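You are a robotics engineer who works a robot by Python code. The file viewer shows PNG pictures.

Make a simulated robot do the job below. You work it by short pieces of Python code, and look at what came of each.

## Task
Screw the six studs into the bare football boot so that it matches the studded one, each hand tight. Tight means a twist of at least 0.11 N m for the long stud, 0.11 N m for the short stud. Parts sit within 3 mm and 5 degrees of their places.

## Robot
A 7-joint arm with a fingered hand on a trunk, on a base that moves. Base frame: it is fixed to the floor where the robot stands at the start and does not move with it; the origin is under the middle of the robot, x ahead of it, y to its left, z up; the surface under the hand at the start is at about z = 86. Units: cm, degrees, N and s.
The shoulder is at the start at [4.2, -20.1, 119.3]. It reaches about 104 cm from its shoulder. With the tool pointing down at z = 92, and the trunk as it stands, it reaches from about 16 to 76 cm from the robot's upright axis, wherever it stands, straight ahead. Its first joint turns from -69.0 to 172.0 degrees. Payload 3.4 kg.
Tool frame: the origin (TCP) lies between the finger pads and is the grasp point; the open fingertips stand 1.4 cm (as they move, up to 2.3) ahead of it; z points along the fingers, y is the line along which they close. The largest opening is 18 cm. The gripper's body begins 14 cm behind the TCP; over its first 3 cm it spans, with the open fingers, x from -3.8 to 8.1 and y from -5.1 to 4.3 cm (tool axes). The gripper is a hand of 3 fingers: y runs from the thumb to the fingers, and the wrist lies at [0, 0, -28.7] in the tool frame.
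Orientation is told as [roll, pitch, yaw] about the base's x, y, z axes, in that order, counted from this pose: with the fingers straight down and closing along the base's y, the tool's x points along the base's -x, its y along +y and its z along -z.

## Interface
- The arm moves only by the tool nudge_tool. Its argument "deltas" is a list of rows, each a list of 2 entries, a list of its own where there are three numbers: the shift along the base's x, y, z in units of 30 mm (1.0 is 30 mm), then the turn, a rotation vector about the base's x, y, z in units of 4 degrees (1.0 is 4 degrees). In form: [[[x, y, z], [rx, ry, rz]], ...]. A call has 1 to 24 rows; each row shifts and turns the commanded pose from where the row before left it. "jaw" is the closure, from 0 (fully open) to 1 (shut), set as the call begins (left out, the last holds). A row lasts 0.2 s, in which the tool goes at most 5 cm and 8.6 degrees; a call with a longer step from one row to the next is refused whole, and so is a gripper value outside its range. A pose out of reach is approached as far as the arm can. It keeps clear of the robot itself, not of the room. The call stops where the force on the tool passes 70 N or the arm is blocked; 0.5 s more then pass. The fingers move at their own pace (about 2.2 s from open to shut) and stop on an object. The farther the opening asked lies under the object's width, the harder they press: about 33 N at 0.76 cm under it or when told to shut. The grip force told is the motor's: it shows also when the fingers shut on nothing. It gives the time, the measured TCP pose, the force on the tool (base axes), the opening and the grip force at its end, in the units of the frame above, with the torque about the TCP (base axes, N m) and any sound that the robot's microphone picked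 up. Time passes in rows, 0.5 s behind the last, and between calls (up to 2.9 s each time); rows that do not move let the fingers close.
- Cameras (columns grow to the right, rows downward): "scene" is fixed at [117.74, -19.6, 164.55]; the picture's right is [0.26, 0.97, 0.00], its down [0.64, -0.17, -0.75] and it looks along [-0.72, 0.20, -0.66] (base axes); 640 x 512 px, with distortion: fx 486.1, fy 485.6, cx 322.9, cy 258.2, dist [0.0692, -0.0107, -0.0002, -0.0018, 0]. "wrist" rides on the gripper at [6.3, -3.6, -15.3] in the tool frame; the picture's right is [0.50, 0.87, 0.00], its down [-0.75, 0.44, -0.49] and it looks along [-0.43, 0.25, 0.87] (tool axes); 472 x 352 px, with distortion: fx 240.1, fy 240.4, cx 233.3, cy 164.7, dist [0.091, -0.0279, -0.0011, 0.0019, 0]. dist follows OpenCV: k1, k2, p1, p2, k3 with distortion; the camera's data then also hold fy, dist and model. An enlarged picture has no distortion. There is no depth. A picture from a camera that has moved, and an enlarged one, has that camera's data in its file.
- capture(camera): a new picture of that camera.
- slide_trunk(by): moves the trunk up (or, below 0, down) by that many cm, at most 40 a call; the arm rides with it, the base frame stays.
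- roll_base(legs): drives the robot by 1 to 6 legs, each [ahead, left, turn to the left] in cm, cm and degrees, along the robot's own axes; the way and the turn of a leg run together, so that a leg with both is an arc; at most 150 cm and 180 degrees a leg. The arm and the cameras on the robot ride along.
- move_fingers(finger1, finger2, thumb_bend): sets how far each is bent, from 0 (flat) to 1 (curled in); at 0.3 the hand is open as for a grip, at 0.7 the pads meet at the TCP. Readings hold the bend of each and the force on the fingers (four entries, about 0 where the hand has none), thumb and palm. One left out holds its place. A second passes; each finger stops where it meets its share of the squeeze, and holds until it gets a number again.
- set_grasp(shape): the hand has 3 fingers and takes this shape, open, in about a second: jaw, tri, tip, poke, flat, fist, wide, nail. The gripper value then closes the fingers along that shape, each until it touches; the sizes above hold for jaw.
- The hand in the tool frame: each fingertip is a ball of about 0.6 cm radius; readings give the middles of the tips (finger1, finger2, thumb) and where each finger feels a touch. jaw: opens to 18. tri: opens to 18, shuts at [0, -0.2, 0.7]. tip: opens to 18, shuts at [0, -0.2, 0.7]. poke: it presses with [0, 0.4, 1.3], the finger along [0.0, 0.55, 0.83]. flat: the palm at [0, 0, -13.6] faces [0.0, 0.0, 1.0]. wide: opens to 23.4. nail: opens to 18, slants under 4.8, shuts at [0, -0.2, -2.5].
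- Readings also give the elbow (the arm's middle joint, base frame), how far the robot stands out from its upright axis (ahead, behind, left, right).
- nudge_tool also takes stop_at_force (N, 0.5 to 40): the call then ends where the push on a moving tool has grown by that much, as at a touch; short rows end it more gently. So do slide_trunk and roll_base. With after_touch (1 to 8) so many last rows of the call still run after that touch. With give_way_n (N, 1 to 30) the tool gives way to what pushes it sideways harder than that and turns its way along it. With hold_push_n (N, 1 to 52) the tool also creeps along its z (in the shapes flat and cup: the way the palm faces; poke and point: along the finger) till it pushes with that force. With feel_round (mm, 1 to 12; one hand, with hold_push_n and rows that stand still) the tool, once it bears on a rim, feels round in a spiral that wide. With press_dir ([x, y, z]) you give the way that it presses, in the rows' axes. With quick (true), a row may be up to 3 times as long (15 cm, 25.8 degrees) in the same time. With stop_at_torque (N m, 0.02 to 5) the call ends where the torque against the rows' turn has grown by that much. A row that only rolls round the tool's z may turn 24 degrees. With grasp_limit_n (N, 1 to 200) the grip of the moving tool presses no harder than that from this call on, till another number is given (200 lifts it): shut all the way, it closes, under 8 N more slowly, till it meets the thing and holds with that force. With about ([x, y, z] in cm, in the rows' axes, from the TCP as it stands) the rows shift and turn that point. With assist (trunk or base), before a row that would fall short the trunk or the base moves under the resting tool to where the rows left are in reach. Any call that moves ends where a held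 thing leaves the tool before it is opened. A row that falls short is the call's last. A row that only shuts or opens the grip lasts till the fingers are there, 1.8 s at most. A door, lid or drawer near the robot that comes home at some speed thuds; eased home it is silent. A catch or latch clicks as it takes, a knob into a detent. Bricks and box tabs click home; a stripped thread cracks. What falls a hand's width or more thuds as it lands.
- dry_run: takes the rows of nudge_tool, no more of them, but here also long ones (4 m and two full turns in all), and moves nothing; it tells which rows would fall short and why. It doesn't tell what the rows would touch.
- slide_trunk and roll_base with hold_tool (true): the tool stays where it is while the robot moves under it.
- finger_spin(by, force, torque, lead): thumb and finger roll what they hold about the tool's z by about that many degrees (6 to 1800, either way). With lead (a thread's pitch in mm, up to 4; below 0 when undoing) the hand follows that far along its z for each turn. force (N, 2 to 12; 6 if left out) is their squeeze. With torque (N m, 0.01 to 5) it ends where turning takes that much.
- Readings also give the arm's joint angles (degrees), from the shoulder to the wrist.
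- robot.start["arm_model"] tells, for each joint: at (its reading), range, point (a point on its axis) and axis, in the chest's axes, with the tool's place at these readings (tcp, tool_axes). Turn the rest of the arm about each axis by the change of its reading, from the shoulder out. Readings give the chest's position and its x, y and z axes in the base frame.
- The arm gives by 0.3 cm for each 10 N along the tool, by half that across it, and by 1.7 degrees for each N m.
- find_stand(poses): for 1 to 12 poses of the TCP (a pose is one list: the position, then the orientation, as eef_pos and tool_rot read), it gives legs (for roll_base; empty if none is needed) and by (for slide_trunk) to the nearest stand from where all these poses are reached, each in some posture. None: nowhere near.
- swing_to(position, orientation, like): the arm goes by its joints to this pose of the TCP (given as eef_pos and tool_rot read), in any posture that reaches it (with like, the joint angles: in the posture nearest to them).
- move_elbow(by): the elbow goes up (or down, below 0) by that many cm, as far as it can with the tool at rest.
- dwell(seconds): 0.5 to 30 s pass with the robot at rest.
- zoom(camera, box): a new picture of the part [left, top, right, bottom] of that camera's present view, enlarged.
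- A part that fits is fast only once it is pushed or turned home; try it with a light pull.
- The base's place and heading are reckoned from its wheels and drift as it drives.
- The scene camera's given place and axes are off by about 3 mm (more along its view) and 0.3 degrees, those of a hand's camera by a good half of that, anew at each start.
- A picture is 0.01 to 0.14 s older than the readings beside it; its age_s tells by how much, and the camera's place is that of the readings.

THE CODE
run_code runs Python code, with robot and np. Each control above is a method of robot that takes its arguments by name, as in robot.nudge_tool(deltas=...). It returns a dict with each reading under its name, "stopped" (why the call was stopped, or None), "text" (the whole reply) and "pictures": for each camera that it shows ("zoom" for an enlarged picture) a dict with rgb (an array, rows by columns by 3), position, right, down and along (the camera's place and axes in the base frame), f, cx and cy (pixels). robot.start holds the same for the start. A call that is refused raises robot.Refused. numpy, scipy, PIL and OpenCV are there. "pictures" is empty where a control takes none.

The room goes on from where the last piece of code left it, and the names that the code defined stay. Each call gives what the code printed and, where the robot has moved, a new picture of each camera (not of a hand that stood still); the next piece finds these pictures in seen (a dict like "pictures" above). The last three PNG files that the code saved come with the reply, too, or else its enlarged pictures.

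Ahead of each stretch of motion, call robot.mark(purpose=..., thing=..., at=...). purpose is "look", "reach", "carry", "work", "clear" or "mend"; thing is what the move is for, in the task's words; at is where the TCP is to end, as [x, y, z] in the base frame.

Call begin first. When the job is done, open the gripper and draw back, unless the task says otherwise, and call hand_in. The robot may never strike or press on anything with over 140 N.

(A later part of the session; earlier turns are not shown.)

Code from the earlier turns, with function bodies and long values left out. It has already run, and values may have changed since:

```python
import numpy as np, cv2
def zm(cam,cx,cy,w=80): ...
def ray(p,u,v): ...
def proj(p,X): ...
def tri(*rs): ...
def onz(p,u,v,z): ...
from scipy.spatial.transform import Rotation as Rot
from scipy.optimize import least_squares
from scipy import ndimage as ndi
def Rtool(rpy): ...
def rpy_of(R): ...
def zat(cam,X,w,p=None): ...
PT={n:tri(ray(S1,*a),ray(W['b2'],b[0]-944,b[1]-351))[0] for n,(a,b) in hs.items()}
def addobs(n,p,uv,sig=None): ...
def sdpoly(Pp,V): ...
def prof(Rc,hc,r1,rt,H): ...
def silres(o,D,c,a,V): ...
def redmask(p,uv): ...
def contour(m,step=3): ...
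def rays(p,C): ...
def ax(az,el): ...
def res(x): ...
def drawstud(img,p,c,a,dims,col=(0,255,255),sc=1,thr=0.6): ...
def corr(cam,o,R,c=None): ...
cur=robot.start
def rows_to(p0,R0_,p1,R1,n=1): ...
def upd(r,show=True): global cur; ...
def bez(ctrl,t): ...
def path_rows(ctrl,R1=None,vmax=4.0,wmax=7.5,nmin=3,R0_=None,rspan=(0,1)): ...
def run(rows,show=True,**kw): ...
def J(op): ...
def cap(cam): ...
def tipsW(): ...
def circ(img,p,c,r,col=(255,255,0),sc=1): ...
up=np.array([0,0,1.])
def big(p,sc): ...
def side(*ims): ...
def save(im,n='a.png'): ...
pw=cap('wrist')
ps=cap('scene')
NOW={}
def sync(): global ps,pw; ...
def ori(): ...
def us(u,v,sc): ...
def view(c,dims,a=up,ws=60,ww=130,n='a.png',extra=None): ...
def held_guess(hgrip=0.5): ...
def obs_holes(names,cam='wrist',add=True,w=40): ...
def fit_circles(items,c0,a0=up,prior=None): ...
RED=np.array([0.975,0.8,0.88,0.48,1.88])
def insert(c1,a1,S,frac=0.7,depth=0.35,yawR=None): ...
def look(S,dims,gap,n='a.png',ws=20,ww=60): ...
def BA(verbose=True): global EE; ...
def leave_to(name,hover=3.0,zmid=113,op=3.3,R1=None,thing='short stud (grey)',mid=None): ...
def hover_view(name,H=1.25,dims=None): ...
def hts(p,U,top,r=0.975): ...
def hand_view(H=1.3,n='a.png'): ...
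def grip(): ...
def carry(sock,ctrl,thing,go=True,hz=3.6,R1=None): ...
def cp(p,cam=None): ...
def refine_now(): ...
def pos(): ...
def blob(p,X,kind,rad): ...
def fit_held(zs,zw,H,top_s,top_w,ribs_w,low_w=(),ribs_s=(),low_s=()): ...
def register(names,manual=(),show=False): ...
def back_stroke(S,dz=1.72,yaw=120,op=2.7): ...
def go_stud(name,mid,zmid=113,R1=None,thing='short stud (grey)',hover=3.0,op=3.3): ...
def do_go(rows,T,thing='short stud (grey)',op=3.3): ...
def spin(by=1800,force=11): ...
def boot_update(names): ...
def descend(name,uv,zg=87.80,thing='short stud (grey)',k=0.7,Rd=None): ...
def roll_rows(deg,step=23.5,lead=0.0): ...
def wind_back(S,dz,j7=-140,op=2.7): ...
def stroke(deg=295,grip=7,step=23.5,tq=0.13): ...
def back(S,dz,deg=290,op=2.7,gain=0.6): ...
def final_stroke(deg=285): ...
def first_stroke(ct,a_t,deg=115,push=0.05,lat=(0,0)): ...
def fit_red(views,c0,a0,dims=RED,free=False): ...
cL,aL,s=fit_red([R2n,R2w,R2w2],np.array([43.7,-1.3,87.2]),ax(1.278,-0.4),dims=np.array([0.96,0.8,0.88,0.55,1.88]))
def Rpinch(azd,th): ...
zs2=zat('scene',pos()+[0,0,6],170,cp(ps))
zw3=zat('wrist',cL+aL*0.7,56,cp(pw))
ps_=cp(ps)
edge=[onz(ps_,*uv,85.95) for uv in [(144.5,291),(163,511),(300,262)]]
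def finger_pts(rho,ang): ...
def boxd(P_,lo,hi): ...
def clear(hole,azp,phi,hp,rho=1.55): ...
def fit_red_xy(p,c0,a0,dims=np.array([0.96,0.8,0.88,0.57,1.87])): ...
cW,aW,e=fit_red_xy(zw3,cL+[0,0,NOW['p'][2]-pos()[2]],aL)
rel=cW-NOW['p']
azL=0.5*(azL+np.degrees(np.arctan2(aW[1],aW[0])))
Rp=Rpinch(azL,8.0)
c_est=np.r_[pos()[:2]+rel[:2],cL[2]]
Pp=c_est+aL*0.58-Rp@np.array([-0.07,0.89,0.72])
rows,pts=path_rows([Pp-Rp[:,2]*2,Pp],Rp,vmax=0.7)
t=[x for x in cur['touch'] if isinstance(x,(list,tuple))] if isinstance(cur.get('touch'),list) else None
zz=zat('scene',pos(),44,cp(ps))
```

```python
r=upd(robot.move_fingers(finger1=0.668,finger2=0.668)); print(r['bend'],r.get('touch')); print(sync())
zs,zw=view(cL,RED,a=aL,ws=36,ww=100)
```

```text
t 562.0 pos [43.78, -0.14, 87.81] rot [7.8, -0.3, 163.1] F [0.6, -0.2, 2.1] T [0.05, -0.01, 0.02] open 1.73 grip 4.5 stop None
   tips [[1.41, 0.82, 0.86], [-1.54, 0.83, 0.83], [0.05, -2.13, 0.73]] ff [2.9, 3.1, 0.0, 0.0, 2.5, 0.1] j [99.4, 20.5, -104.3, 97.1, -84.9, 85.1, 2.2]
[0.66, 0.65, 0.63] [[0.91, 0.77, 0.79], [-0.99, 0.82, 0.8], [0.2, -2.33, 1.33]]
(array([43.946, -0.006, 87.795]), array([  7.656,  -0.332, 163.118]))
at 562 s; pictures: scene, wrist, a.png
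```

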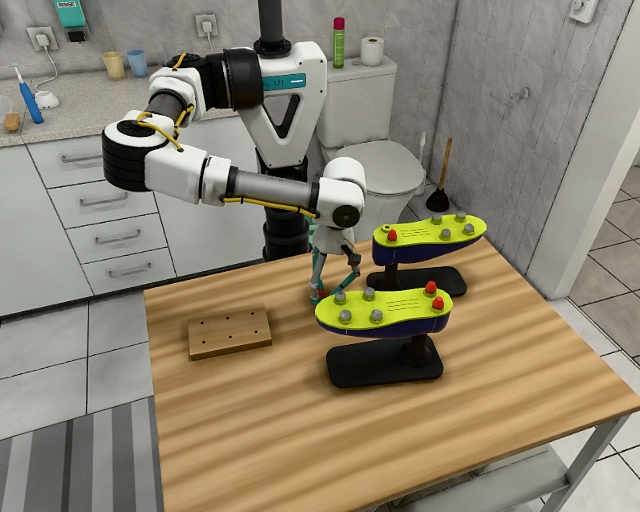

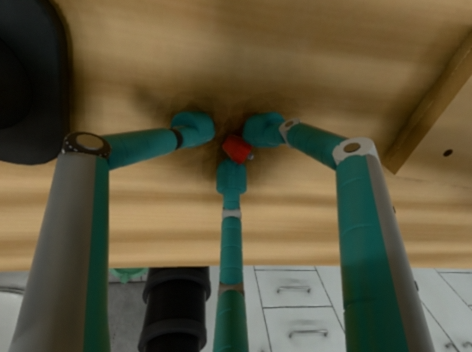

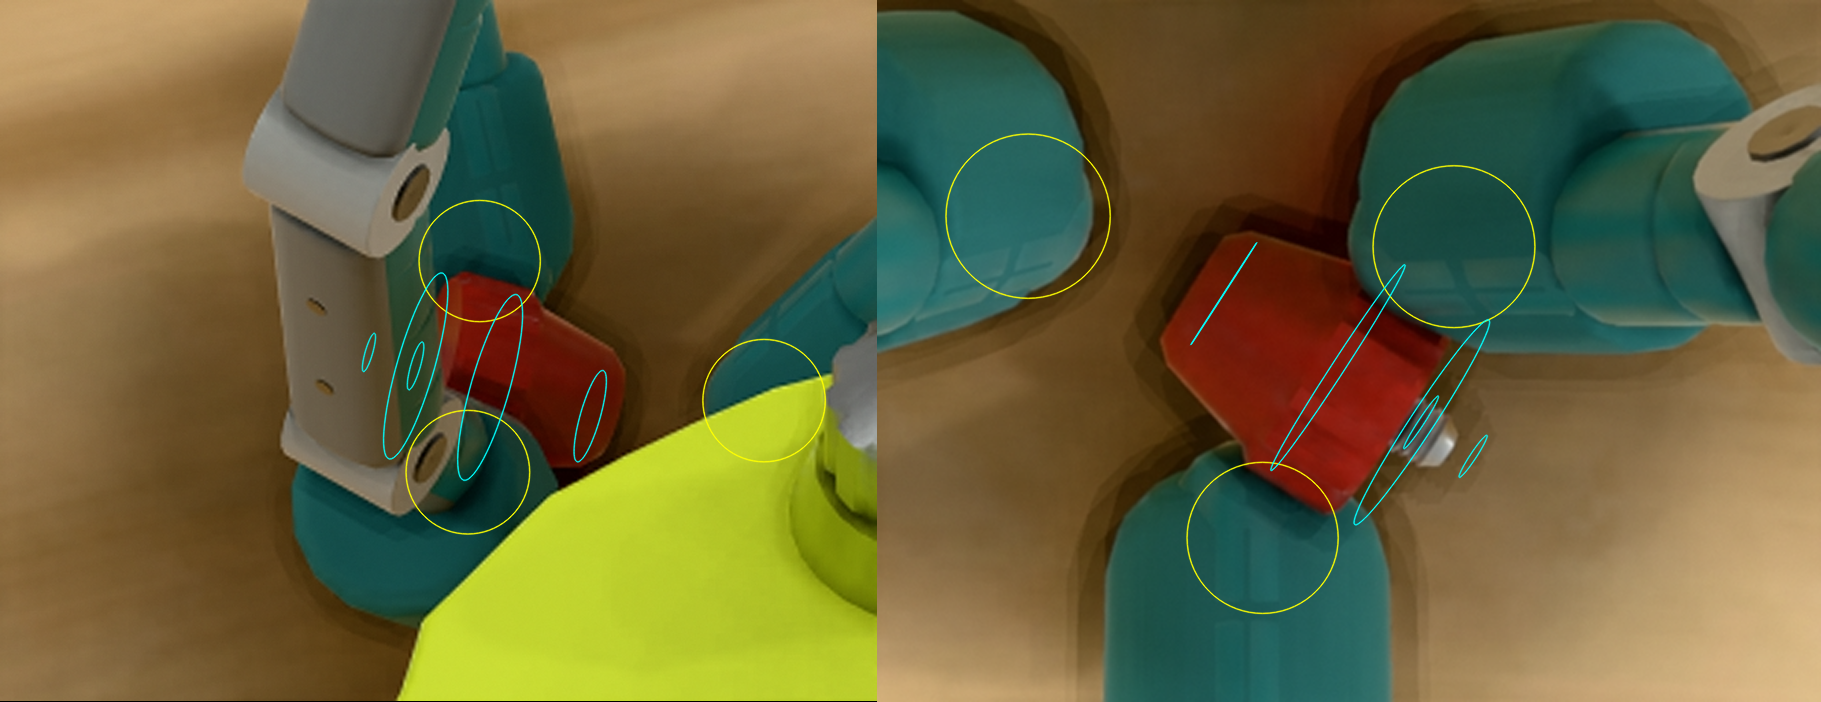

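```python
pin=np.array([-0.07,0.83,0.82]); a_t=ori().T@aL; print('axis in tool',a_t,np.degrees(np.arctan2(a_t[2],-a_t[1])))
AZP,PHI=50,75
Rq=Rpinch(AZP,-PHI); Pq=PT['b1']+[0,0,1.0+2.5]-Rq@pin
rows,pts=path_rows([pos()+[0,0,9],[45,-10,100],Pq+[0,0,8],Pq],Rq,vmax=2.6,wmax=6,rspan=(0.08,0.92))
print(len(rows),np.round(pts,1).tolist()); print(Rq@a_t)
dr=robot.dry_run(deltas=rows); print(dr['text'])
if 'every row' in dr['text']:
    robot.mark(purpose='carry',thing='long stud (red) into the board, to stand it up',at=list(map(float,Pq)))
    run(rows); print(sync(),cur.get('touch'))
    a=ori()@a_t; c=pos()+ori()@pin-0.58*a
    zs,zw=view(c,RED,a=a,ws=44,ww=120,extra=[PT['b1']])
```

```text
axis in tool [ 0.015 -0.978  0.209] 12.053211580594326
20 [[43.9, -0.1, 87.8], [43.9, -0.1, 88.1], [43.9, -0.2, 89.2], [43.9, -0.6, 90.9], [44.0, -1.5, 92.7], [44.2, -2.9, 94.2], [44.3, -4.5, 95.5], [44.5, -6.4, 96.4], [44.6, -8.3, 97.2], [44.8, -10.3, 97.7], [45.0, -12.3, 98.1], [45.1, -14.4, 98.3], [45.3, -16.4, 98.4], [45.5, -18.5, 98.3], [45.6, -20.6, 98.0], [45.7, -22.6, 97.5], [45.9, -24.4, 96.6], [46.0, -26.0, 95.3], [46.0, -26.9, 93.8], [46.0, -27.1, 92.8], [46.0, -27.1, 92.5]]
[0.304 0.339 0.89 ]
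every row is in reach
fingertips at the last pose, as now bent (base frame): [[47.3, -27.6, 91.4], [45.1, -25.8, 91.4], [46.7, -26.2, 94.2]]
t 566.4 pos [45.88, -27.28, 92.39] rot [-74.4, -0.3, 139.7] F [1.1, 0.0, 0.7] T [0.01, -0.01, 0.01] open 1.79 grip 2.4 stop None
   tips [[1.41, 0.82, 0.86], [-1.55, 0.88, 0.82], [0.04, -2.22, 0.78]] ff [2.0, 1.9, 0.0, 0.1, 0.0, 0.0] j [110.7, 102.7, -148.5, 122.3, 7.3, 23.9, -133.9]
(array([ 46.035, -27.305,  92.46 ]), array([-74.368,  -0.217, 139.73 ])) [[0.92, 0.84, 0.75], [-1.01, 0.75, 0.81], None]
at 566 s; pictures: scene, wrist, a.png
```

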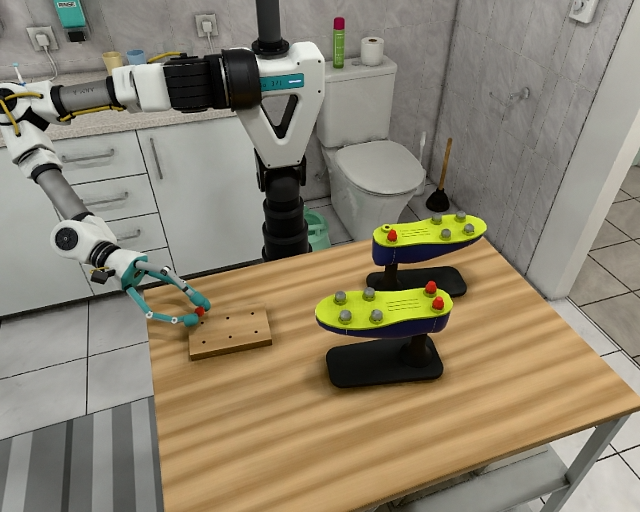

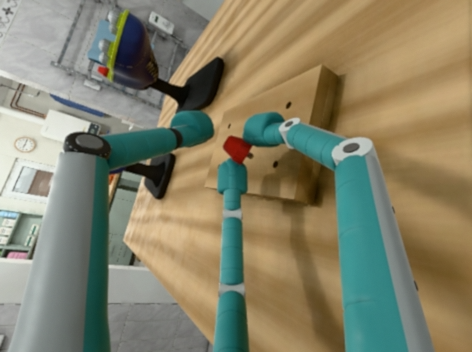

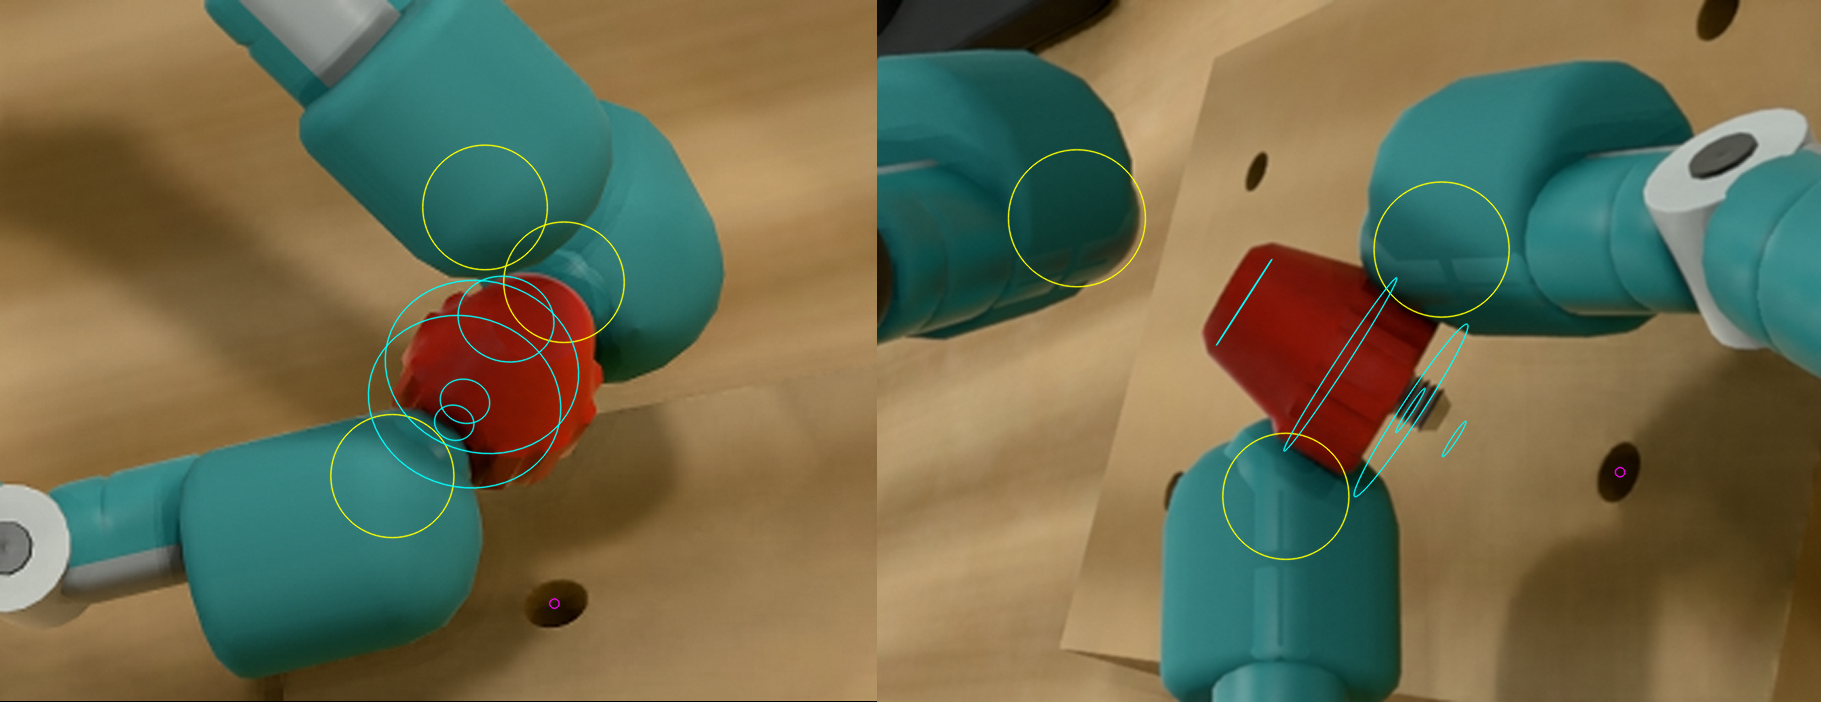

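```python
def free_contour(p,uv,step=3):
    m=redmask(p,uv); im=cv2.GaussianBlur(p['rgb'].astype(float),(0,0),1.0)
    teal=(im[...,1]>im[...,0]*1.15)&(im[...,2]>im[...,0]*1.1)
    dk=im.sum(-1)<45
    bad=ndi.binary_dilation(teal|dk,iterations=7)
    C=contour(m,step); return C[~bad[C[:,1].astype(int),C[:,0].astype(int)]]
def fit_red2(views,c0,a0,dims=np.array([0.96,0.8,0.88,0.57,1.87]),pts=(),prior=None):
    CC=[free_contour(p,proj(cp(p),c0+a0*0.9)[0]) for p in views]
    RR=[rays(cp(p),C) for p,C in zip(views,CC)]; V=prof(*dims)
    e1=np.cross(a0,[0.3,0.5,0.2]);e1/=np.linalg.norm(e1);e2=np.cross(a0,e1)
    def A(x): a=a0+x[3]*e1+x[4]*e2; return a/np.linalg.norm(a)
    def res(x):
        r=[silres(o_,D,x[:3],A(x),V) for o_,D in RR]
        for p,uv,h in pts:
            o_,d=ray(cp(p),*uv); r.append(np.cross(x[:3]+h*A(x)-o_,d)*4)
        if prior is not None: r.append(prior(x[:3],A(x)))
        return np.concatenate(r)
    s=least_squares(res,np.r_[c0,0,0],loss='soft_l1',f_scale=0.02)
    print('n',[len(C) for C in CC],'med',np.median(np.abs(s.fun)))
    return s.x[:3],A(s.x),CC
def showfit(views,c,a,CC=None,dims=RED,n='a.png'):
    ims=[]
    for i,z in enumerate(views):
        sc=1.37 if z['cam']=='scene' else 2
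        im=np.clip(big(z,sc)*1.3,0,255).astype(np.uint8); drawstud(im,cp(z),c,a,dims,sc=sc,thr=0.5)
        if CC is not None:
            for u,v in CC[i]: cv2.circle(im,(int((u+.5)*sc),int((v+.5)*sc)),1,(255,255,0),-1)
        ims.append(im)
    save(side(*ims),n)
register(['b1','b4'],show=True)
zs=zat('scene',c+a*0.7,20,cp(ps)); zw=zat('wrist',c+a*0.5,56,cp(pw))
c2,a2,CC=fit_red2([zs,zw],c+a*0.2,a)
print(c2,a2,'tilt',np.degrees(np.arccos(a2[2])),'az',np.degrees(np.arctan2(a2[1],a2[0])),'tool',ori().T@(c2-pos()),ori().T@a2)
showfit([zs,zw],c2,a2,CC)
```

```text
b1 [266.836 185.91 ] [237.314 175.687] [0.849 1.185]
b4 [237.471 172.909] [236.771 174.749] [0.369 0.691]
reg res [-7.  -1.6 11.9  1.3  0.2  0.5 -0.4  0.9  3.1 -0.1]
refined [ 46.111 -27.056  92.453] [-74.355  -0.249 139.703] e [ 0.011  0.033 -0.027] [ 0.073  0.25  -0.007]
n [93, 139] med 0.019344782370802
[ 46.28  -26.786  91.036] [0.299 0.433 0.851] tilt 31.733346530373762 az 55.408964755348244 tool [-0.039  1.28   0.686] [-0.056 -0.96   0.275]
at 566 s; pictures: b.png, a.png
```

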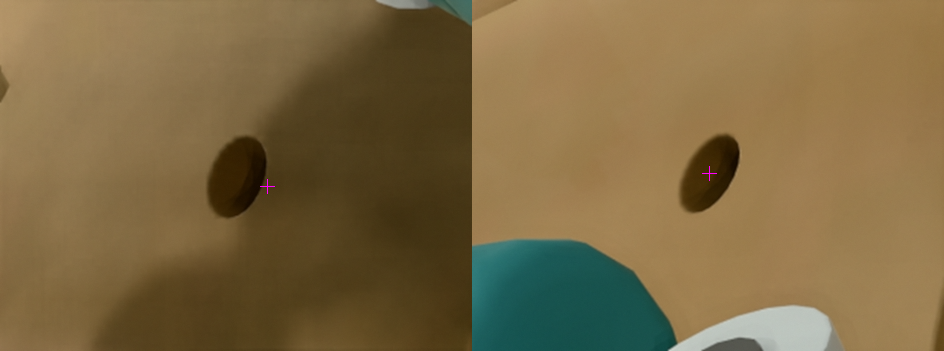

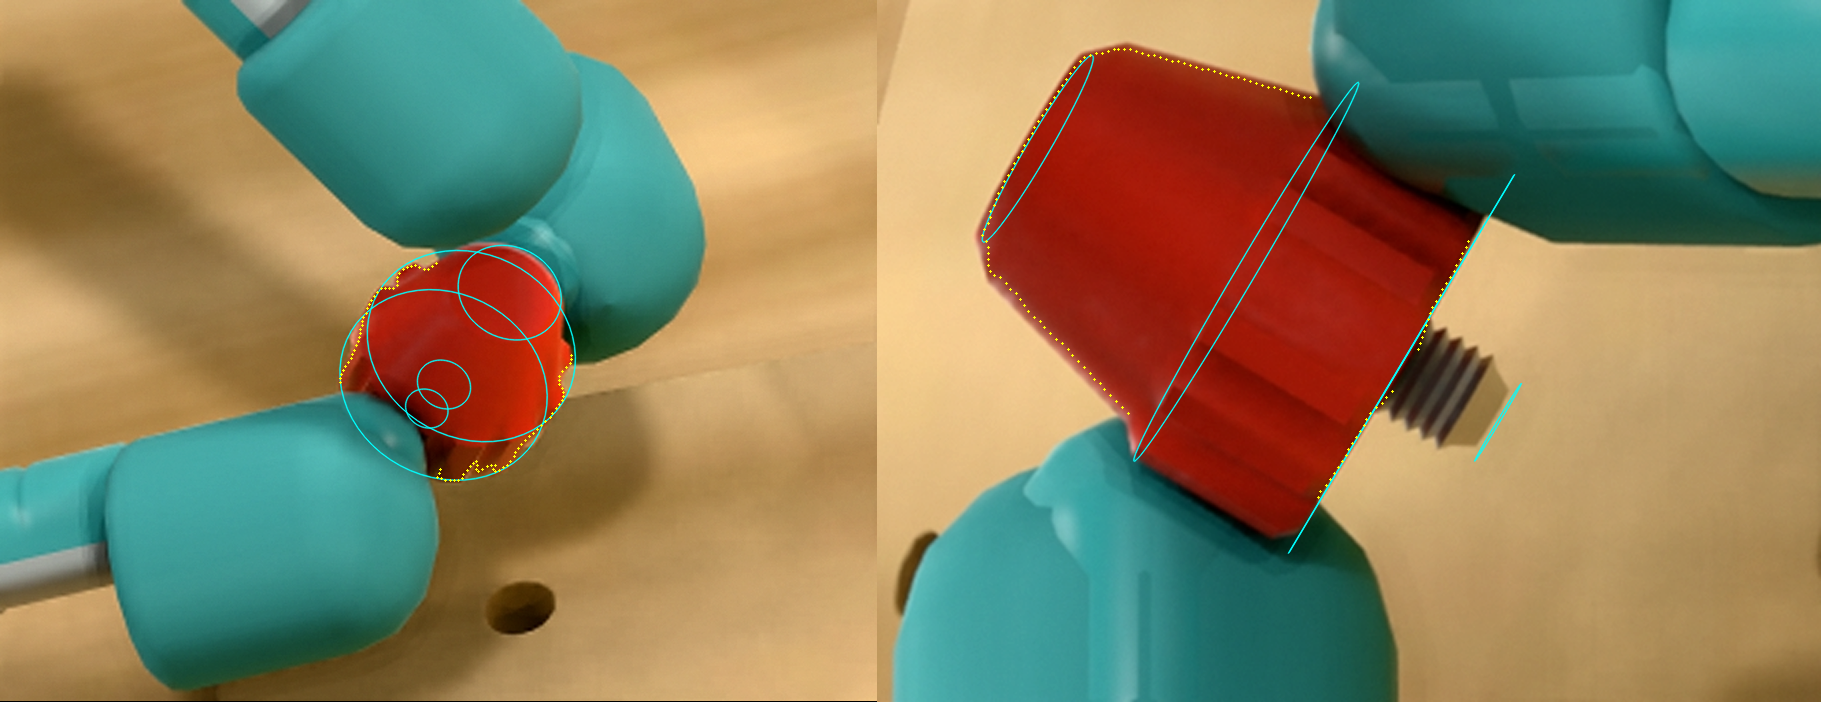

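```python
EE.pop(tuple(pw['position']),None)
zb=zat('wrist',PT['b1'],44,cp(pw)); print(proj(cp(zb),PT['b1']))
register(['b4'],manual=[('b1',zb,np.array([236.8,176.5]))])
c2,a2,CC=fit_red2([zs,zw],c2,a2,dims=np.array([0.96,0.8,0.88,0.57,1.88]),pts=[(zs,us(508,288,1.37),1.88),(zw,us(1493-877,417,2),-0.48)])
print(c2,a2,'tilt',np.degrees(np.arccos(a2[2])),'az',np.degrees(np.arctan2(a2[1],a2[0])),'tool',ori().T@(c2-pos()),ori().T@a2)
showfit([zs,zw],c2,a2,CC)
print(cur['fingertips'],cur['touch'])
c_t=ori().T@(c2-pos()); a_t=ori().T@a2
def finger_pts(tip,ang):
    e=np.array([np.cos(np.radians(ang)),np.sin(np.radians(ang)),0]); tip=np.array(tip)
    K=[(tip,0.63),(tip+e*2.55+[0,0,-2.65],0.68),(e*5.8+[0,0,-6.9],0.85),(e*3.8+[0,0,-14],1.0)]
    P_=[];R_=[]
    for (p0_,a0),(p1_,a1_) in zip(K[:-1],K[1:]):
        for t in np.linspace(0,1,14): P_.append(p0_+(p1_-p0_)*t); R_.append(a0+(a1_-a0)*t)
    return np.array(P_),np.array(R_)
FP=[finger_pts([1.43,0.83,0.82],30),finger_pts([-1.53,0.85,0.82],150)]
def place_pose(azp,phi):
    Rq=Rpinch(azp,-phi); a=Rq@a_t; beta=np.arccos(a[2]); w=np.r_[a[:2]/np.linalg.norm(a[:2]),0]
    down_=w*np.cos(beta)-up*np.sin(beta)
    rim=PT['b1']+w*0.93
    c=rim-0.9*down_
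    p=c-Rq@c_t
    cl=[(boxd(p+F@Rq.T,np.array([43.75,-29.4,85]),np.array([54.1,-13.4,87.97]))-R_).min() for F,R_ in FP]
    return Rq,p,np.degrees(beta),np.round(cl,2),c-0.5*a-PT['b1']
for phi in (68,72,75,78):
    for azp in (45,50): print(phi,azp,place_pose(azp,phi)[2:])
```

```text
[[237.314 175.687]]
b4 [237.438 172.962] [236.771 174.749] [0.369 0.691]
reg res [-0.2  0.3  0.3 -0.3 -0.  -0.   0.1  0.2  0.5 -0.4]
refined [ 46.048 -27.267  92.43 ] [-74.369  -0.215 139.738] e [-0.    -0.002  0.008] [ 0.015  0.038 -0.031]
n [93, 139] med 0.017119189938145703
[ 46.256 -26.852  90.939] [0.297 0.447 0.844] tilt 32.47994908132503 az 56.381678522088436 tool [-0.104  1.314  0.836] [-0.065 -0.956  0.286]
[[1.41, 0.82, 0.86], [-1.55, 0.88, 0.82], [0.04, -2.22, 0.78]] [[0.92, 0.84, 0.75], [-1.01, 0.75, 0.81], None]
68 45 (np.float64(38.8341826297593), array([0.26, 0.24]), array([-0.053, -0.066,  0.175]))
68 50 (np.float64(38.8341826297593), array([0.25, 0.26]), array([-0.047, -0.07 ,  0.175]))
72 45 (np.float64(34.85803111070254), array([0.11, 0.1 ]), array([-0.059, -0.074,  0.104]))
72 50 (np.float64(34.85803111070254), array([0.09, 0.12]), array([-0.052, -0.079,  0.104]))
75 45 (np.float64(31.879287587404157), array([-0.01, -0.  ]), array([-0.06 , -0.078,  0.051]))
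75 50 (np.float64(31.879287587404157), array([-0.02,  0.02]), array([-0.053, -0.083,  0.051]))
78 45 (np.float64(28.904439331082415), array([-0.12, -0.11]), array([-0.06 , -0.079, -0.003]))
78 50 (np.float64(28.904439331082415), array([-0.13, -0.08]), array([-0.053, -0.084, -0.003]))
at 566 s; pictures: a.png
```

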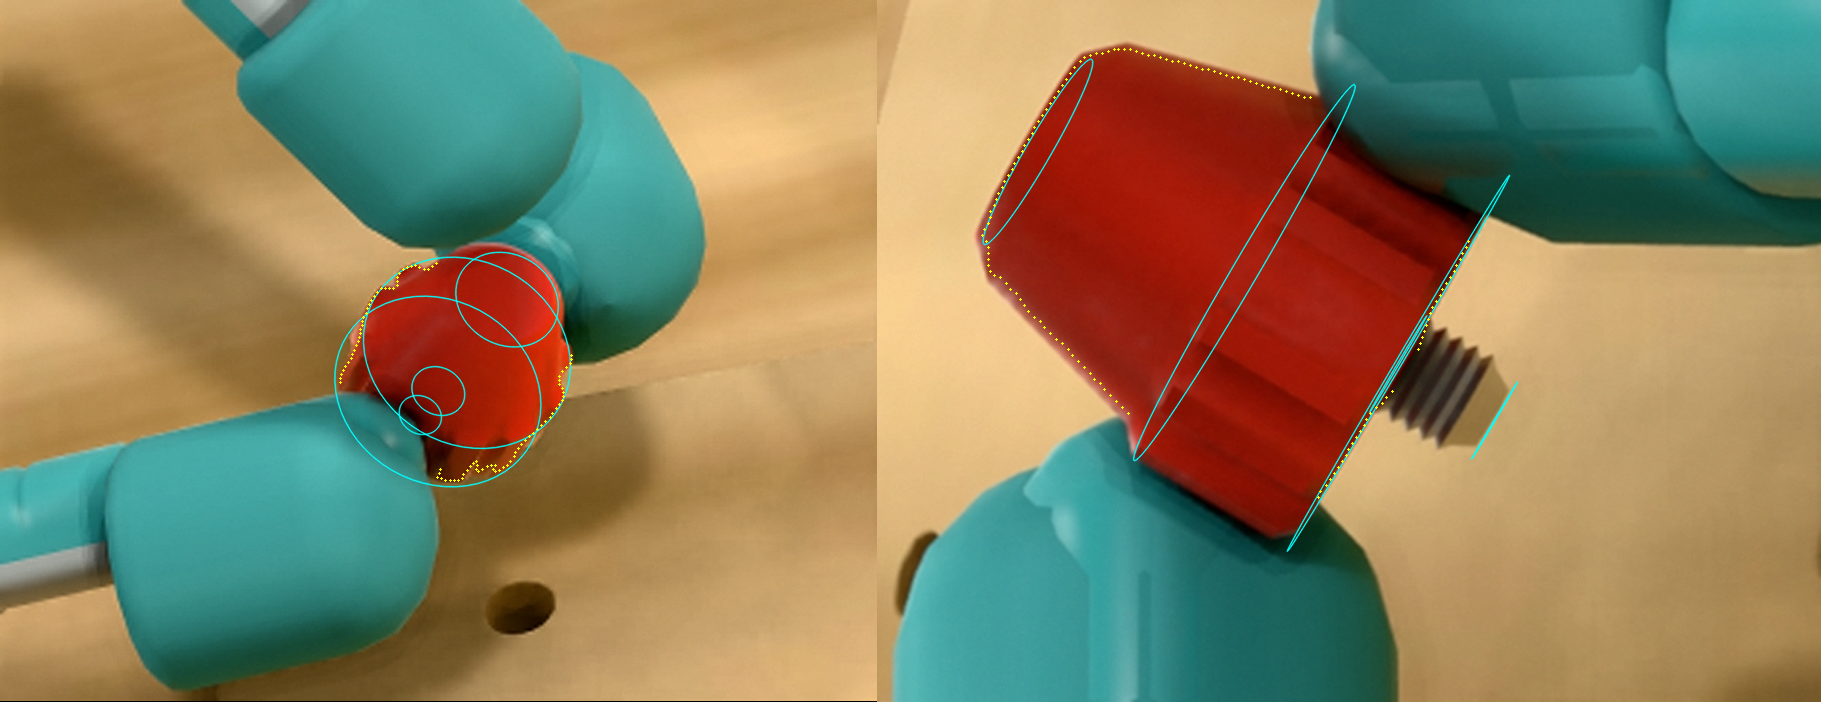

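```python
def place_pose(Rq,off=0.13):
    a=Rq@a_t; beta=np.arccos(a[2]); w=np.r_[a[:2]/np.linalg.norm(a[:2]),0]
    c=PT['b1']+w*off+up*0.93*np.sin(beta)
    return c-Rq@c_t,c
Rq=ori(); Pq,cq=place_pose(Rq); print(Pq,pos())
robot.mark(purpose='carry',thing='long stud (red) into the board, to stand it up',at=list(map(float,Pq)))
t=Pq+[0,0,0.3]
rows,pts=path_rows([t+[0,0,1.0],t],Rq,vmax=0.5)
run(rows,stop_at_force=2); print(sync(),cur.get('touch'))
a=ori()@a_t; c=pos()+ori()@c_t
zs=zat('scene',c+a*0.5,20,cp(ps)); zw=zat('wrist',c+a*0.4,64,cp(pw))
showfit([zs,zw],c,a)
print(proj(cp(zw),PT['b1'])[0]*2+[877,0],proj(cp(pw),PT['b4']))
```

```text
[ 46.225 -26.907  89.957] [ 46.048 -27.267  92.43 ]
t 568.8 pos [46.0, -26.74, 90.23] rot [-74.4, -0.2, 139.8] F [-0.4, 0.2, -0.2] T [-0.01, -0.04, 0.0] open 1.79 grip 1.7 stop None
   tips [[1.41, 0.82, 0.86], [-1.55, 0.88, 0.82], [0.04, -2.22, 0.78]] ff [2.0, 1.9, 0.1, 0.0, 0.2, 0.1] j [103.0, 97.8, -146.3, 123.2, 25.2, 23.5, -152.1]
(array([ 46.2  , -26.713,  90.199]), array([-74.435,  -0.331, 139.806])) [[0.82, 0.88, 0.78], [-0.99, 0.82, 0.76], None]
[1570.359  420.504] [[272.223  93.969]]
at 569 s; pictures: scene, wrist, a.png
```

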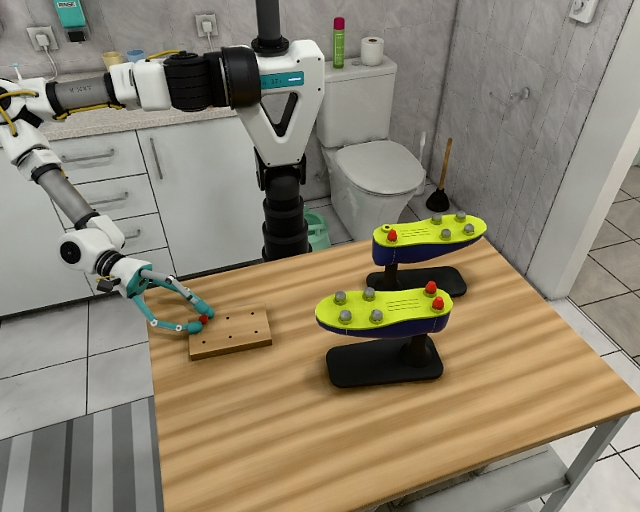

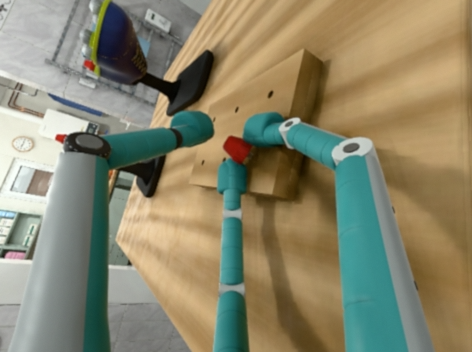

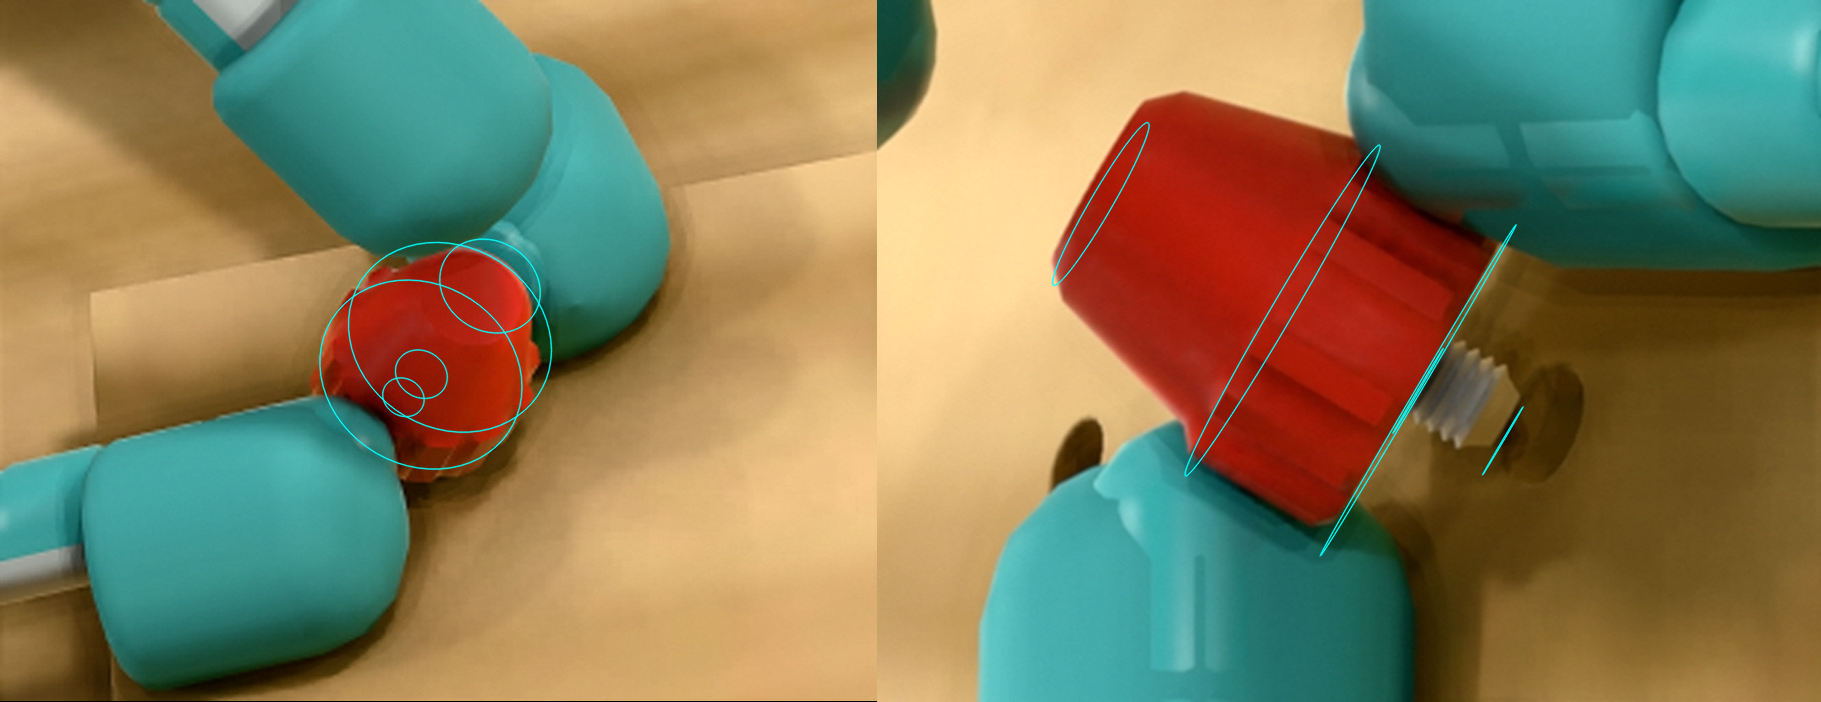

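```python
register([],manual=[('b1',zw,np.array(us(1543-877,423,2)))])
c2,a2,CC=fit_red2([zs,zw],c,a,dims=np.array([0.96,0.8,0.88,0.57,1.88]),pts=[(zs,us(479,293,1.37),1.88),(zw,us(1505-877,421,2),-0.48)])
print(c2,a2,'tilt',np.degrees(np.arccos(a2[2])),'az',np.degrees(np.arctan2(a2[1],a2[0])),'tool',ori().T@(c2-pos()),ori().T@a2)
showfit([zs,zw],c2,a2,CC)
a_t=0.5*(a_t+ori().T@a2); a_t/=np.linalg.norm(a_t)
Pq,cq=place_pose(ori()); print('want c',cq,'delta',cq-c2)
```

```text
reg res [ 0.2 -0.  -0.3 -0.  -0.1  0.5 -0.8 -1.4]
refined [ 46.241 -26.784  90.085] [-74.42   -0.318 139.797] e [-0.02  -0.001 -0.01 ] [ 0.039 -0.067 -0.109]
n [86, 128] med 0.016163812053759972
[ 46.416 -26.447  88.643] [0.293 0.439 0.849] tilt 31.86436559012764 az 56.302614269640216 tool [-0.076  1.289  0.745] [-0.065 -0.959  0.277]
want c [ 46.433 -26.492  88.463] delta [ 0.016 -0.045 -0.181]
at 569 s; pictures: a.png
```

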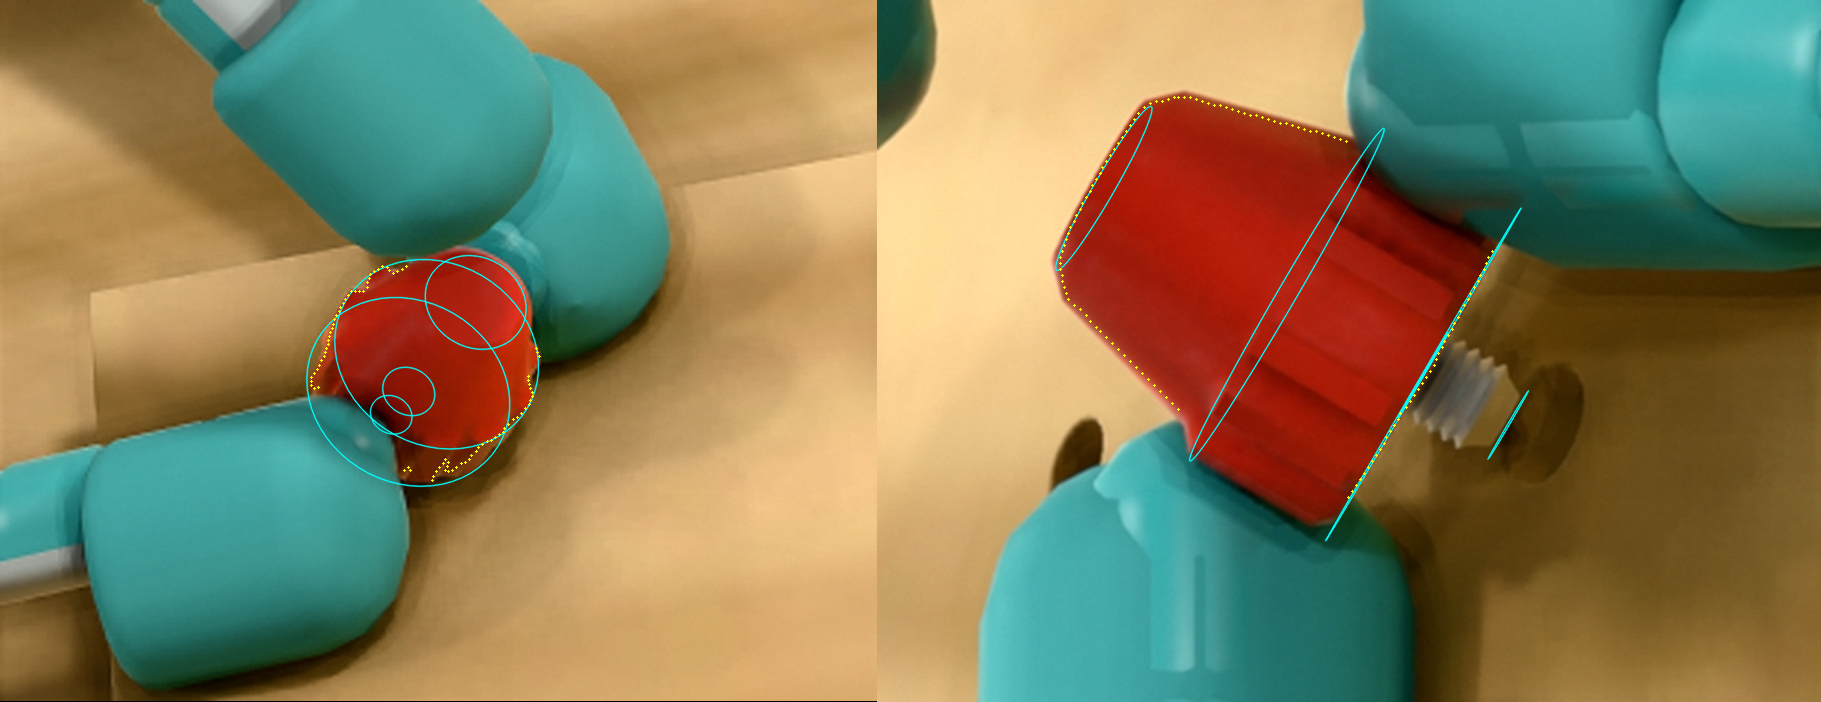

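```python
c_t=ori().T@(c2-pos())
rows=[[[0.015/3,-0.04/3,-0.05/3],[0,0,0]]]+[[[0,0,-0.045/3],[0,0,0]]]*5
run(rows,stop_at_force=1.5); print(sync(),cur.get('touch'))
a=ori()@a_t; c=pos()+ori()@c_t
zs=zat('scene',c+a*0.5,20,cp(ps)); zw=zat('wrist',c+a*0.4,64,cp(pw))
showfit([zs,zw],cq,a)
```

```text
t 570.5 pos [46.13, -26.8, 89.94] rot [-74.4, -0.1, 139.8] F [0.2, 0.1, 0.2] T [0.0, 0.03, -0.01] open 1.79 grip 1.9 stop None
   tips [[1.41, 0.82, 0.86], [-1.55, 0.88, 0.82], [0.04, -2.22, 0.78]] ff [2.1, 2.0, 0.0, 0.0, 0.1, 0.1] j [95.3, 96.1, -140.1, 123.3, 30.9, 24.2, -157.4]
(array([ 46.08 , -26.768,  89.916]), array([-74.329,  -0.26 , 139.84 ])) [[0.9, 0.81, 0.81], [-1.05, 0.8, 0.85], None]
at 570 s; pictures: scene, wrist, a.png
```

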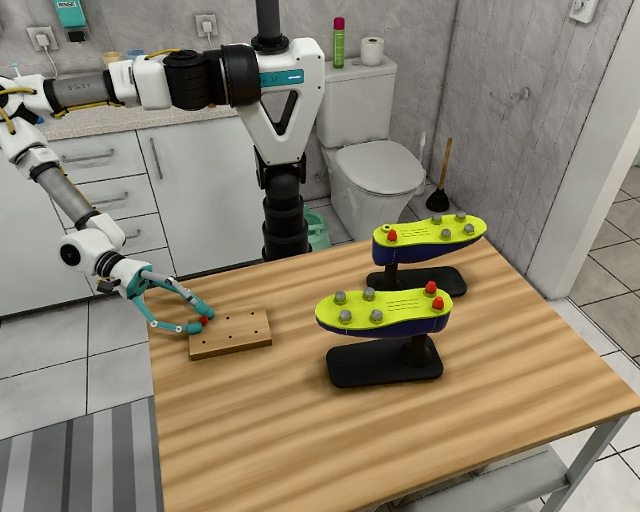

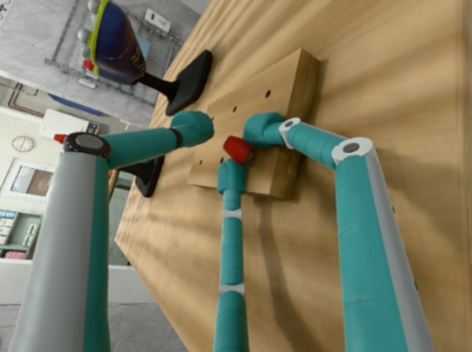

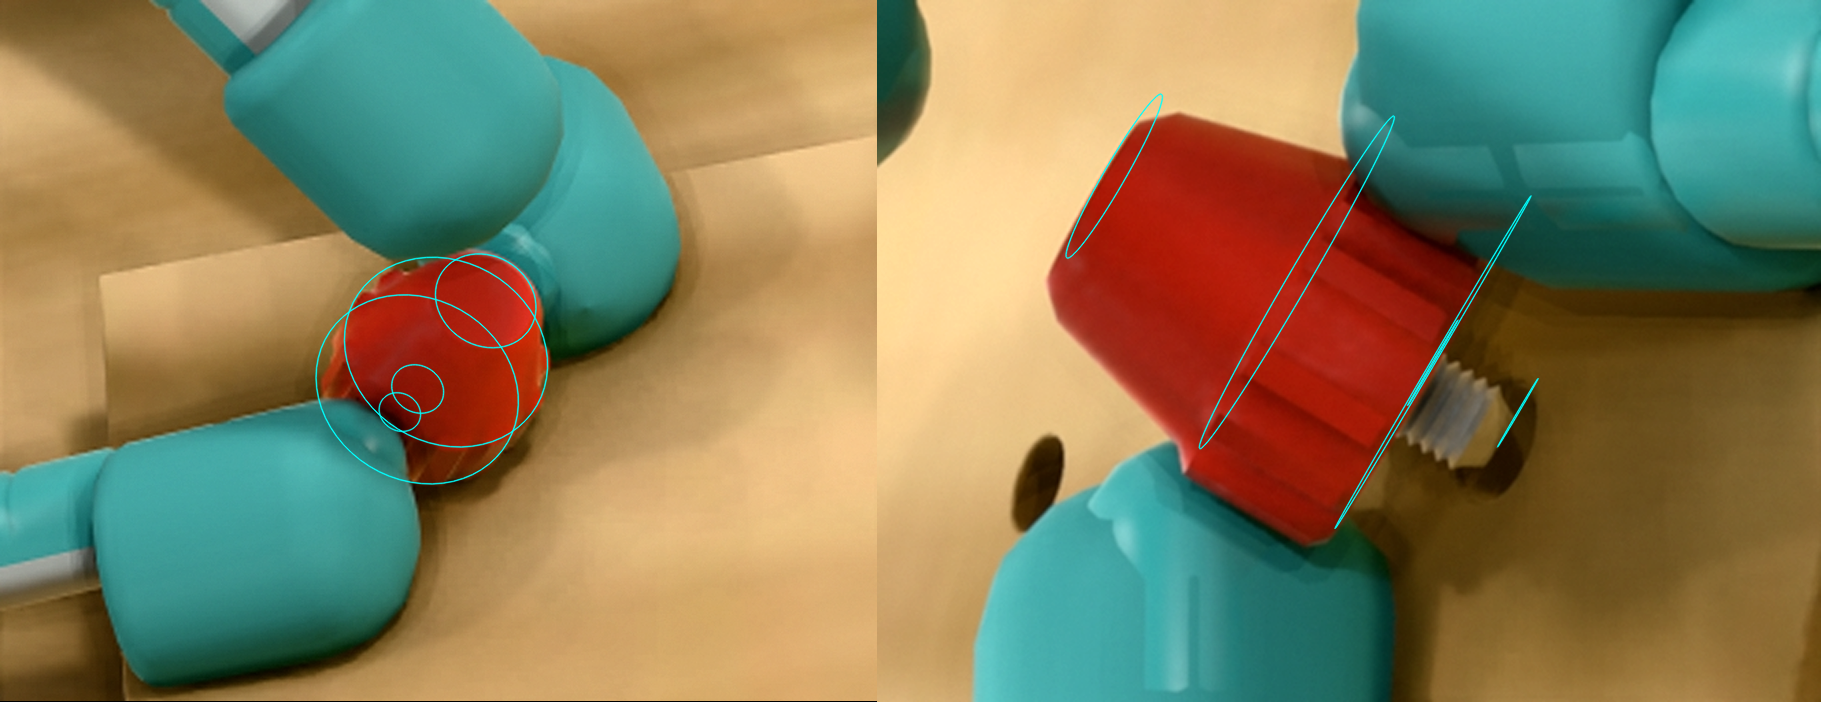

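```python
robot.mark(purpose='clear',thing='long stud (red) in the board',at=list(map(float,pos())))
r=upd(robot.move_fingers(finger1=0.638,finger2=0.638)); print(r['bend'],r.get('touch')); print(sync())
zs=zat('scene',PT['b1']+up*0.8,20,cp(ps)); zw=zat('wrist',PT['b1']+up*0.8,64,cp(pw))
showfit([zs,zw],PT['b1'],up)
```

```text
t 571.8 pos [46.1, -26.78, 90.08] rot [-74.4, -0.1, 139.8] F [0.2, -0.5, 1.8] T [-0.03, 0.02, 0.0] open 2.19 grip 1.2 stop None
   tips [[1.86, 0.95, 0.82], [-1.87, 0.97, 0.82], [0.04, -2.22, 0.78]] ff [1.1, 0.7, 0.0, 0.0, 0.0, 0.0] j [95.3, 96.2, -140.1, 123.3, 30.8, 24.2, -157.3]
[0.63, 0.63, 0.64] [[2.92, 2.11, -0.42], [-2.61, 1.82, 0.67], None]
(array([ 46.228, -26.931,  90.065]), array([-74.373,  -0.153, 139.863]))
at 572 s; pictures: scene, wrist, a.png
```

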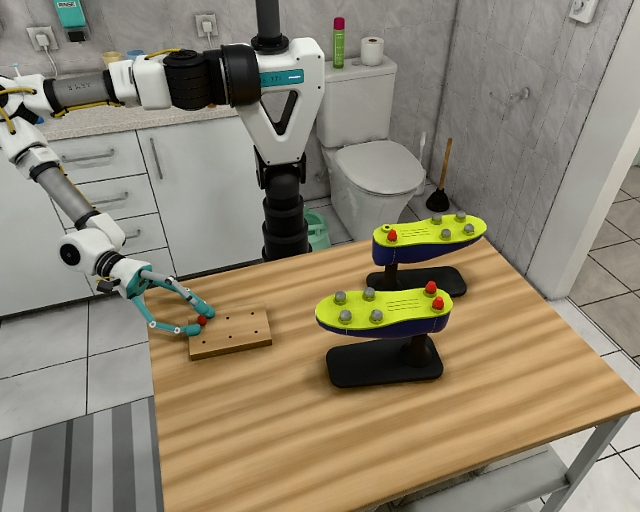

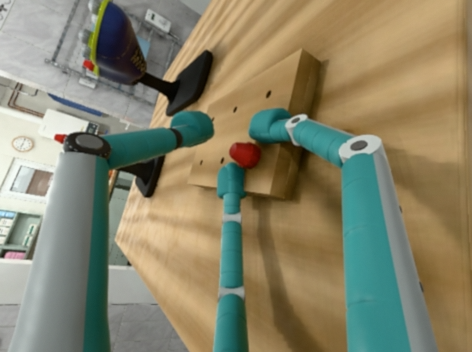

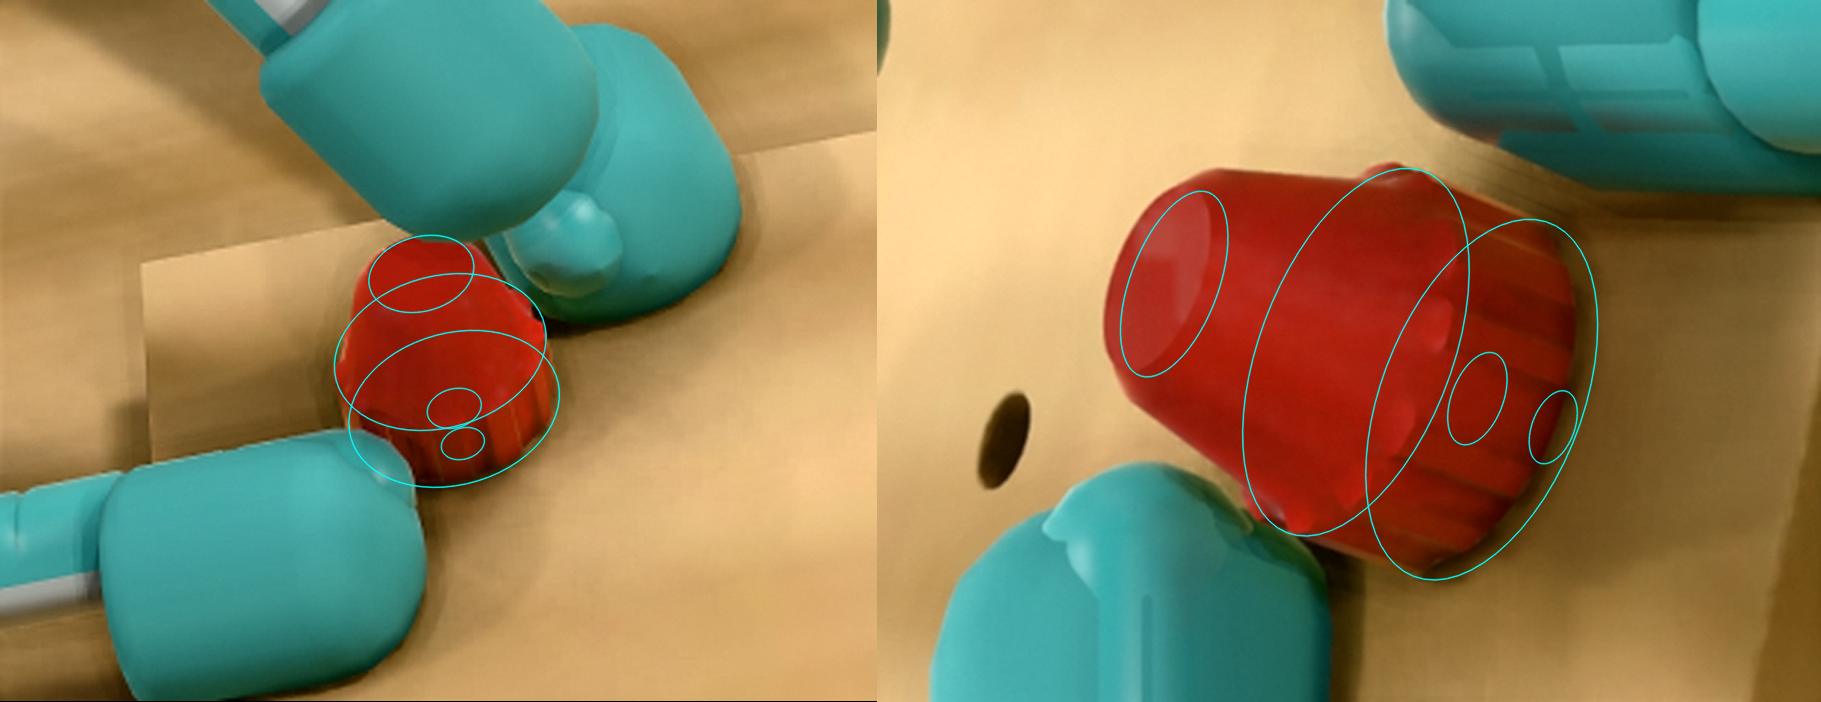

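```python
R143=Rtool([0,0,143])
T=PT['b1']+[0,0,1.42+2.8]
rows,pts=path_rows([pos()+[0,0,2.5],T+[0,0,0.8],T],R143,vmax=0.9,wmax=7,rspan=(0.12,1.0))
print(len(rows),np.round(pts,1).tolist())
dr=robot.dry_run(deltas=rows); print(dr['text'])
if 'every row' in dr['text']:
    robot.mark(purpose='reach',thing='long stud (red) in the board',at=list(map(float,T)))
    run(rows); print(sync())
    PT['r2']=PT['b1']+[0,0,1.88]
    zs,zw=hover_view('r2')
    for n in ('b2','b3','b4','b5'): print(n,proj(cp(pw),PT[n])[0])
```

```text
16 [[46.2, -26.9, 90.1], [46.2, -26.9, 90.1], [46.2, -26.9, 90.2], [46.2, -26.9, 90.4], [46.2, -26.9, 90.6], [46.2, -26.8, 90.9], [46.2, -26.8, 91.1], [46.2, -26.8, 91.3], [46.2, -26.8, 91.5], [46.2, -26.8, 91.7], [46.2, -26.8, 92.0], [46.2, -26.8, 92.2], [46.3, -26.7, 92.4], [46.3, -26.6, 92.5], [46.4, -26.6, 92.3], [46.4, -26.6, 92.2], [46.4, -26.6, 92.2]]
every row is in reach
fingertips at the last pose, as now bent (base frame): [[47.1, -28.5, 91.3], [44.2, -26.2, 91.3], [47.6, -24.8, 91.3]]
t 573.3 pos [46.17, -26.87, 90.48] rot [-71.4, -0.2, 140.3] F [1.2, -0.2, -0.2] T [0.0, -0.01, 0.05] open 2.26 grip 0.1 stop stopped in row 6: the held thing left the tool; the commanded pose is now the measured one
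   tips [[1.9, 1.13, 0.66], [-1.89, 1.11, 0.75], [0.04, -2.22, 0.78]] ff [0.0, 0.1, 0.1, 0.1, 0.0, 0.0] j [92.6, 96.9, -135.4, 123.4, 22.5, 21.4, -148.3]
(array([ 46.182, -26.891,  90.404]), array([-71.421,  -0.128, 140.236]))
b2 [224.067 159.14 ]
b3 [201.48  160.354]
b4 [270.802  93.909]
b5 [235.682 107.826]
at 573 s; pictures: scene, wrist, a.png
```

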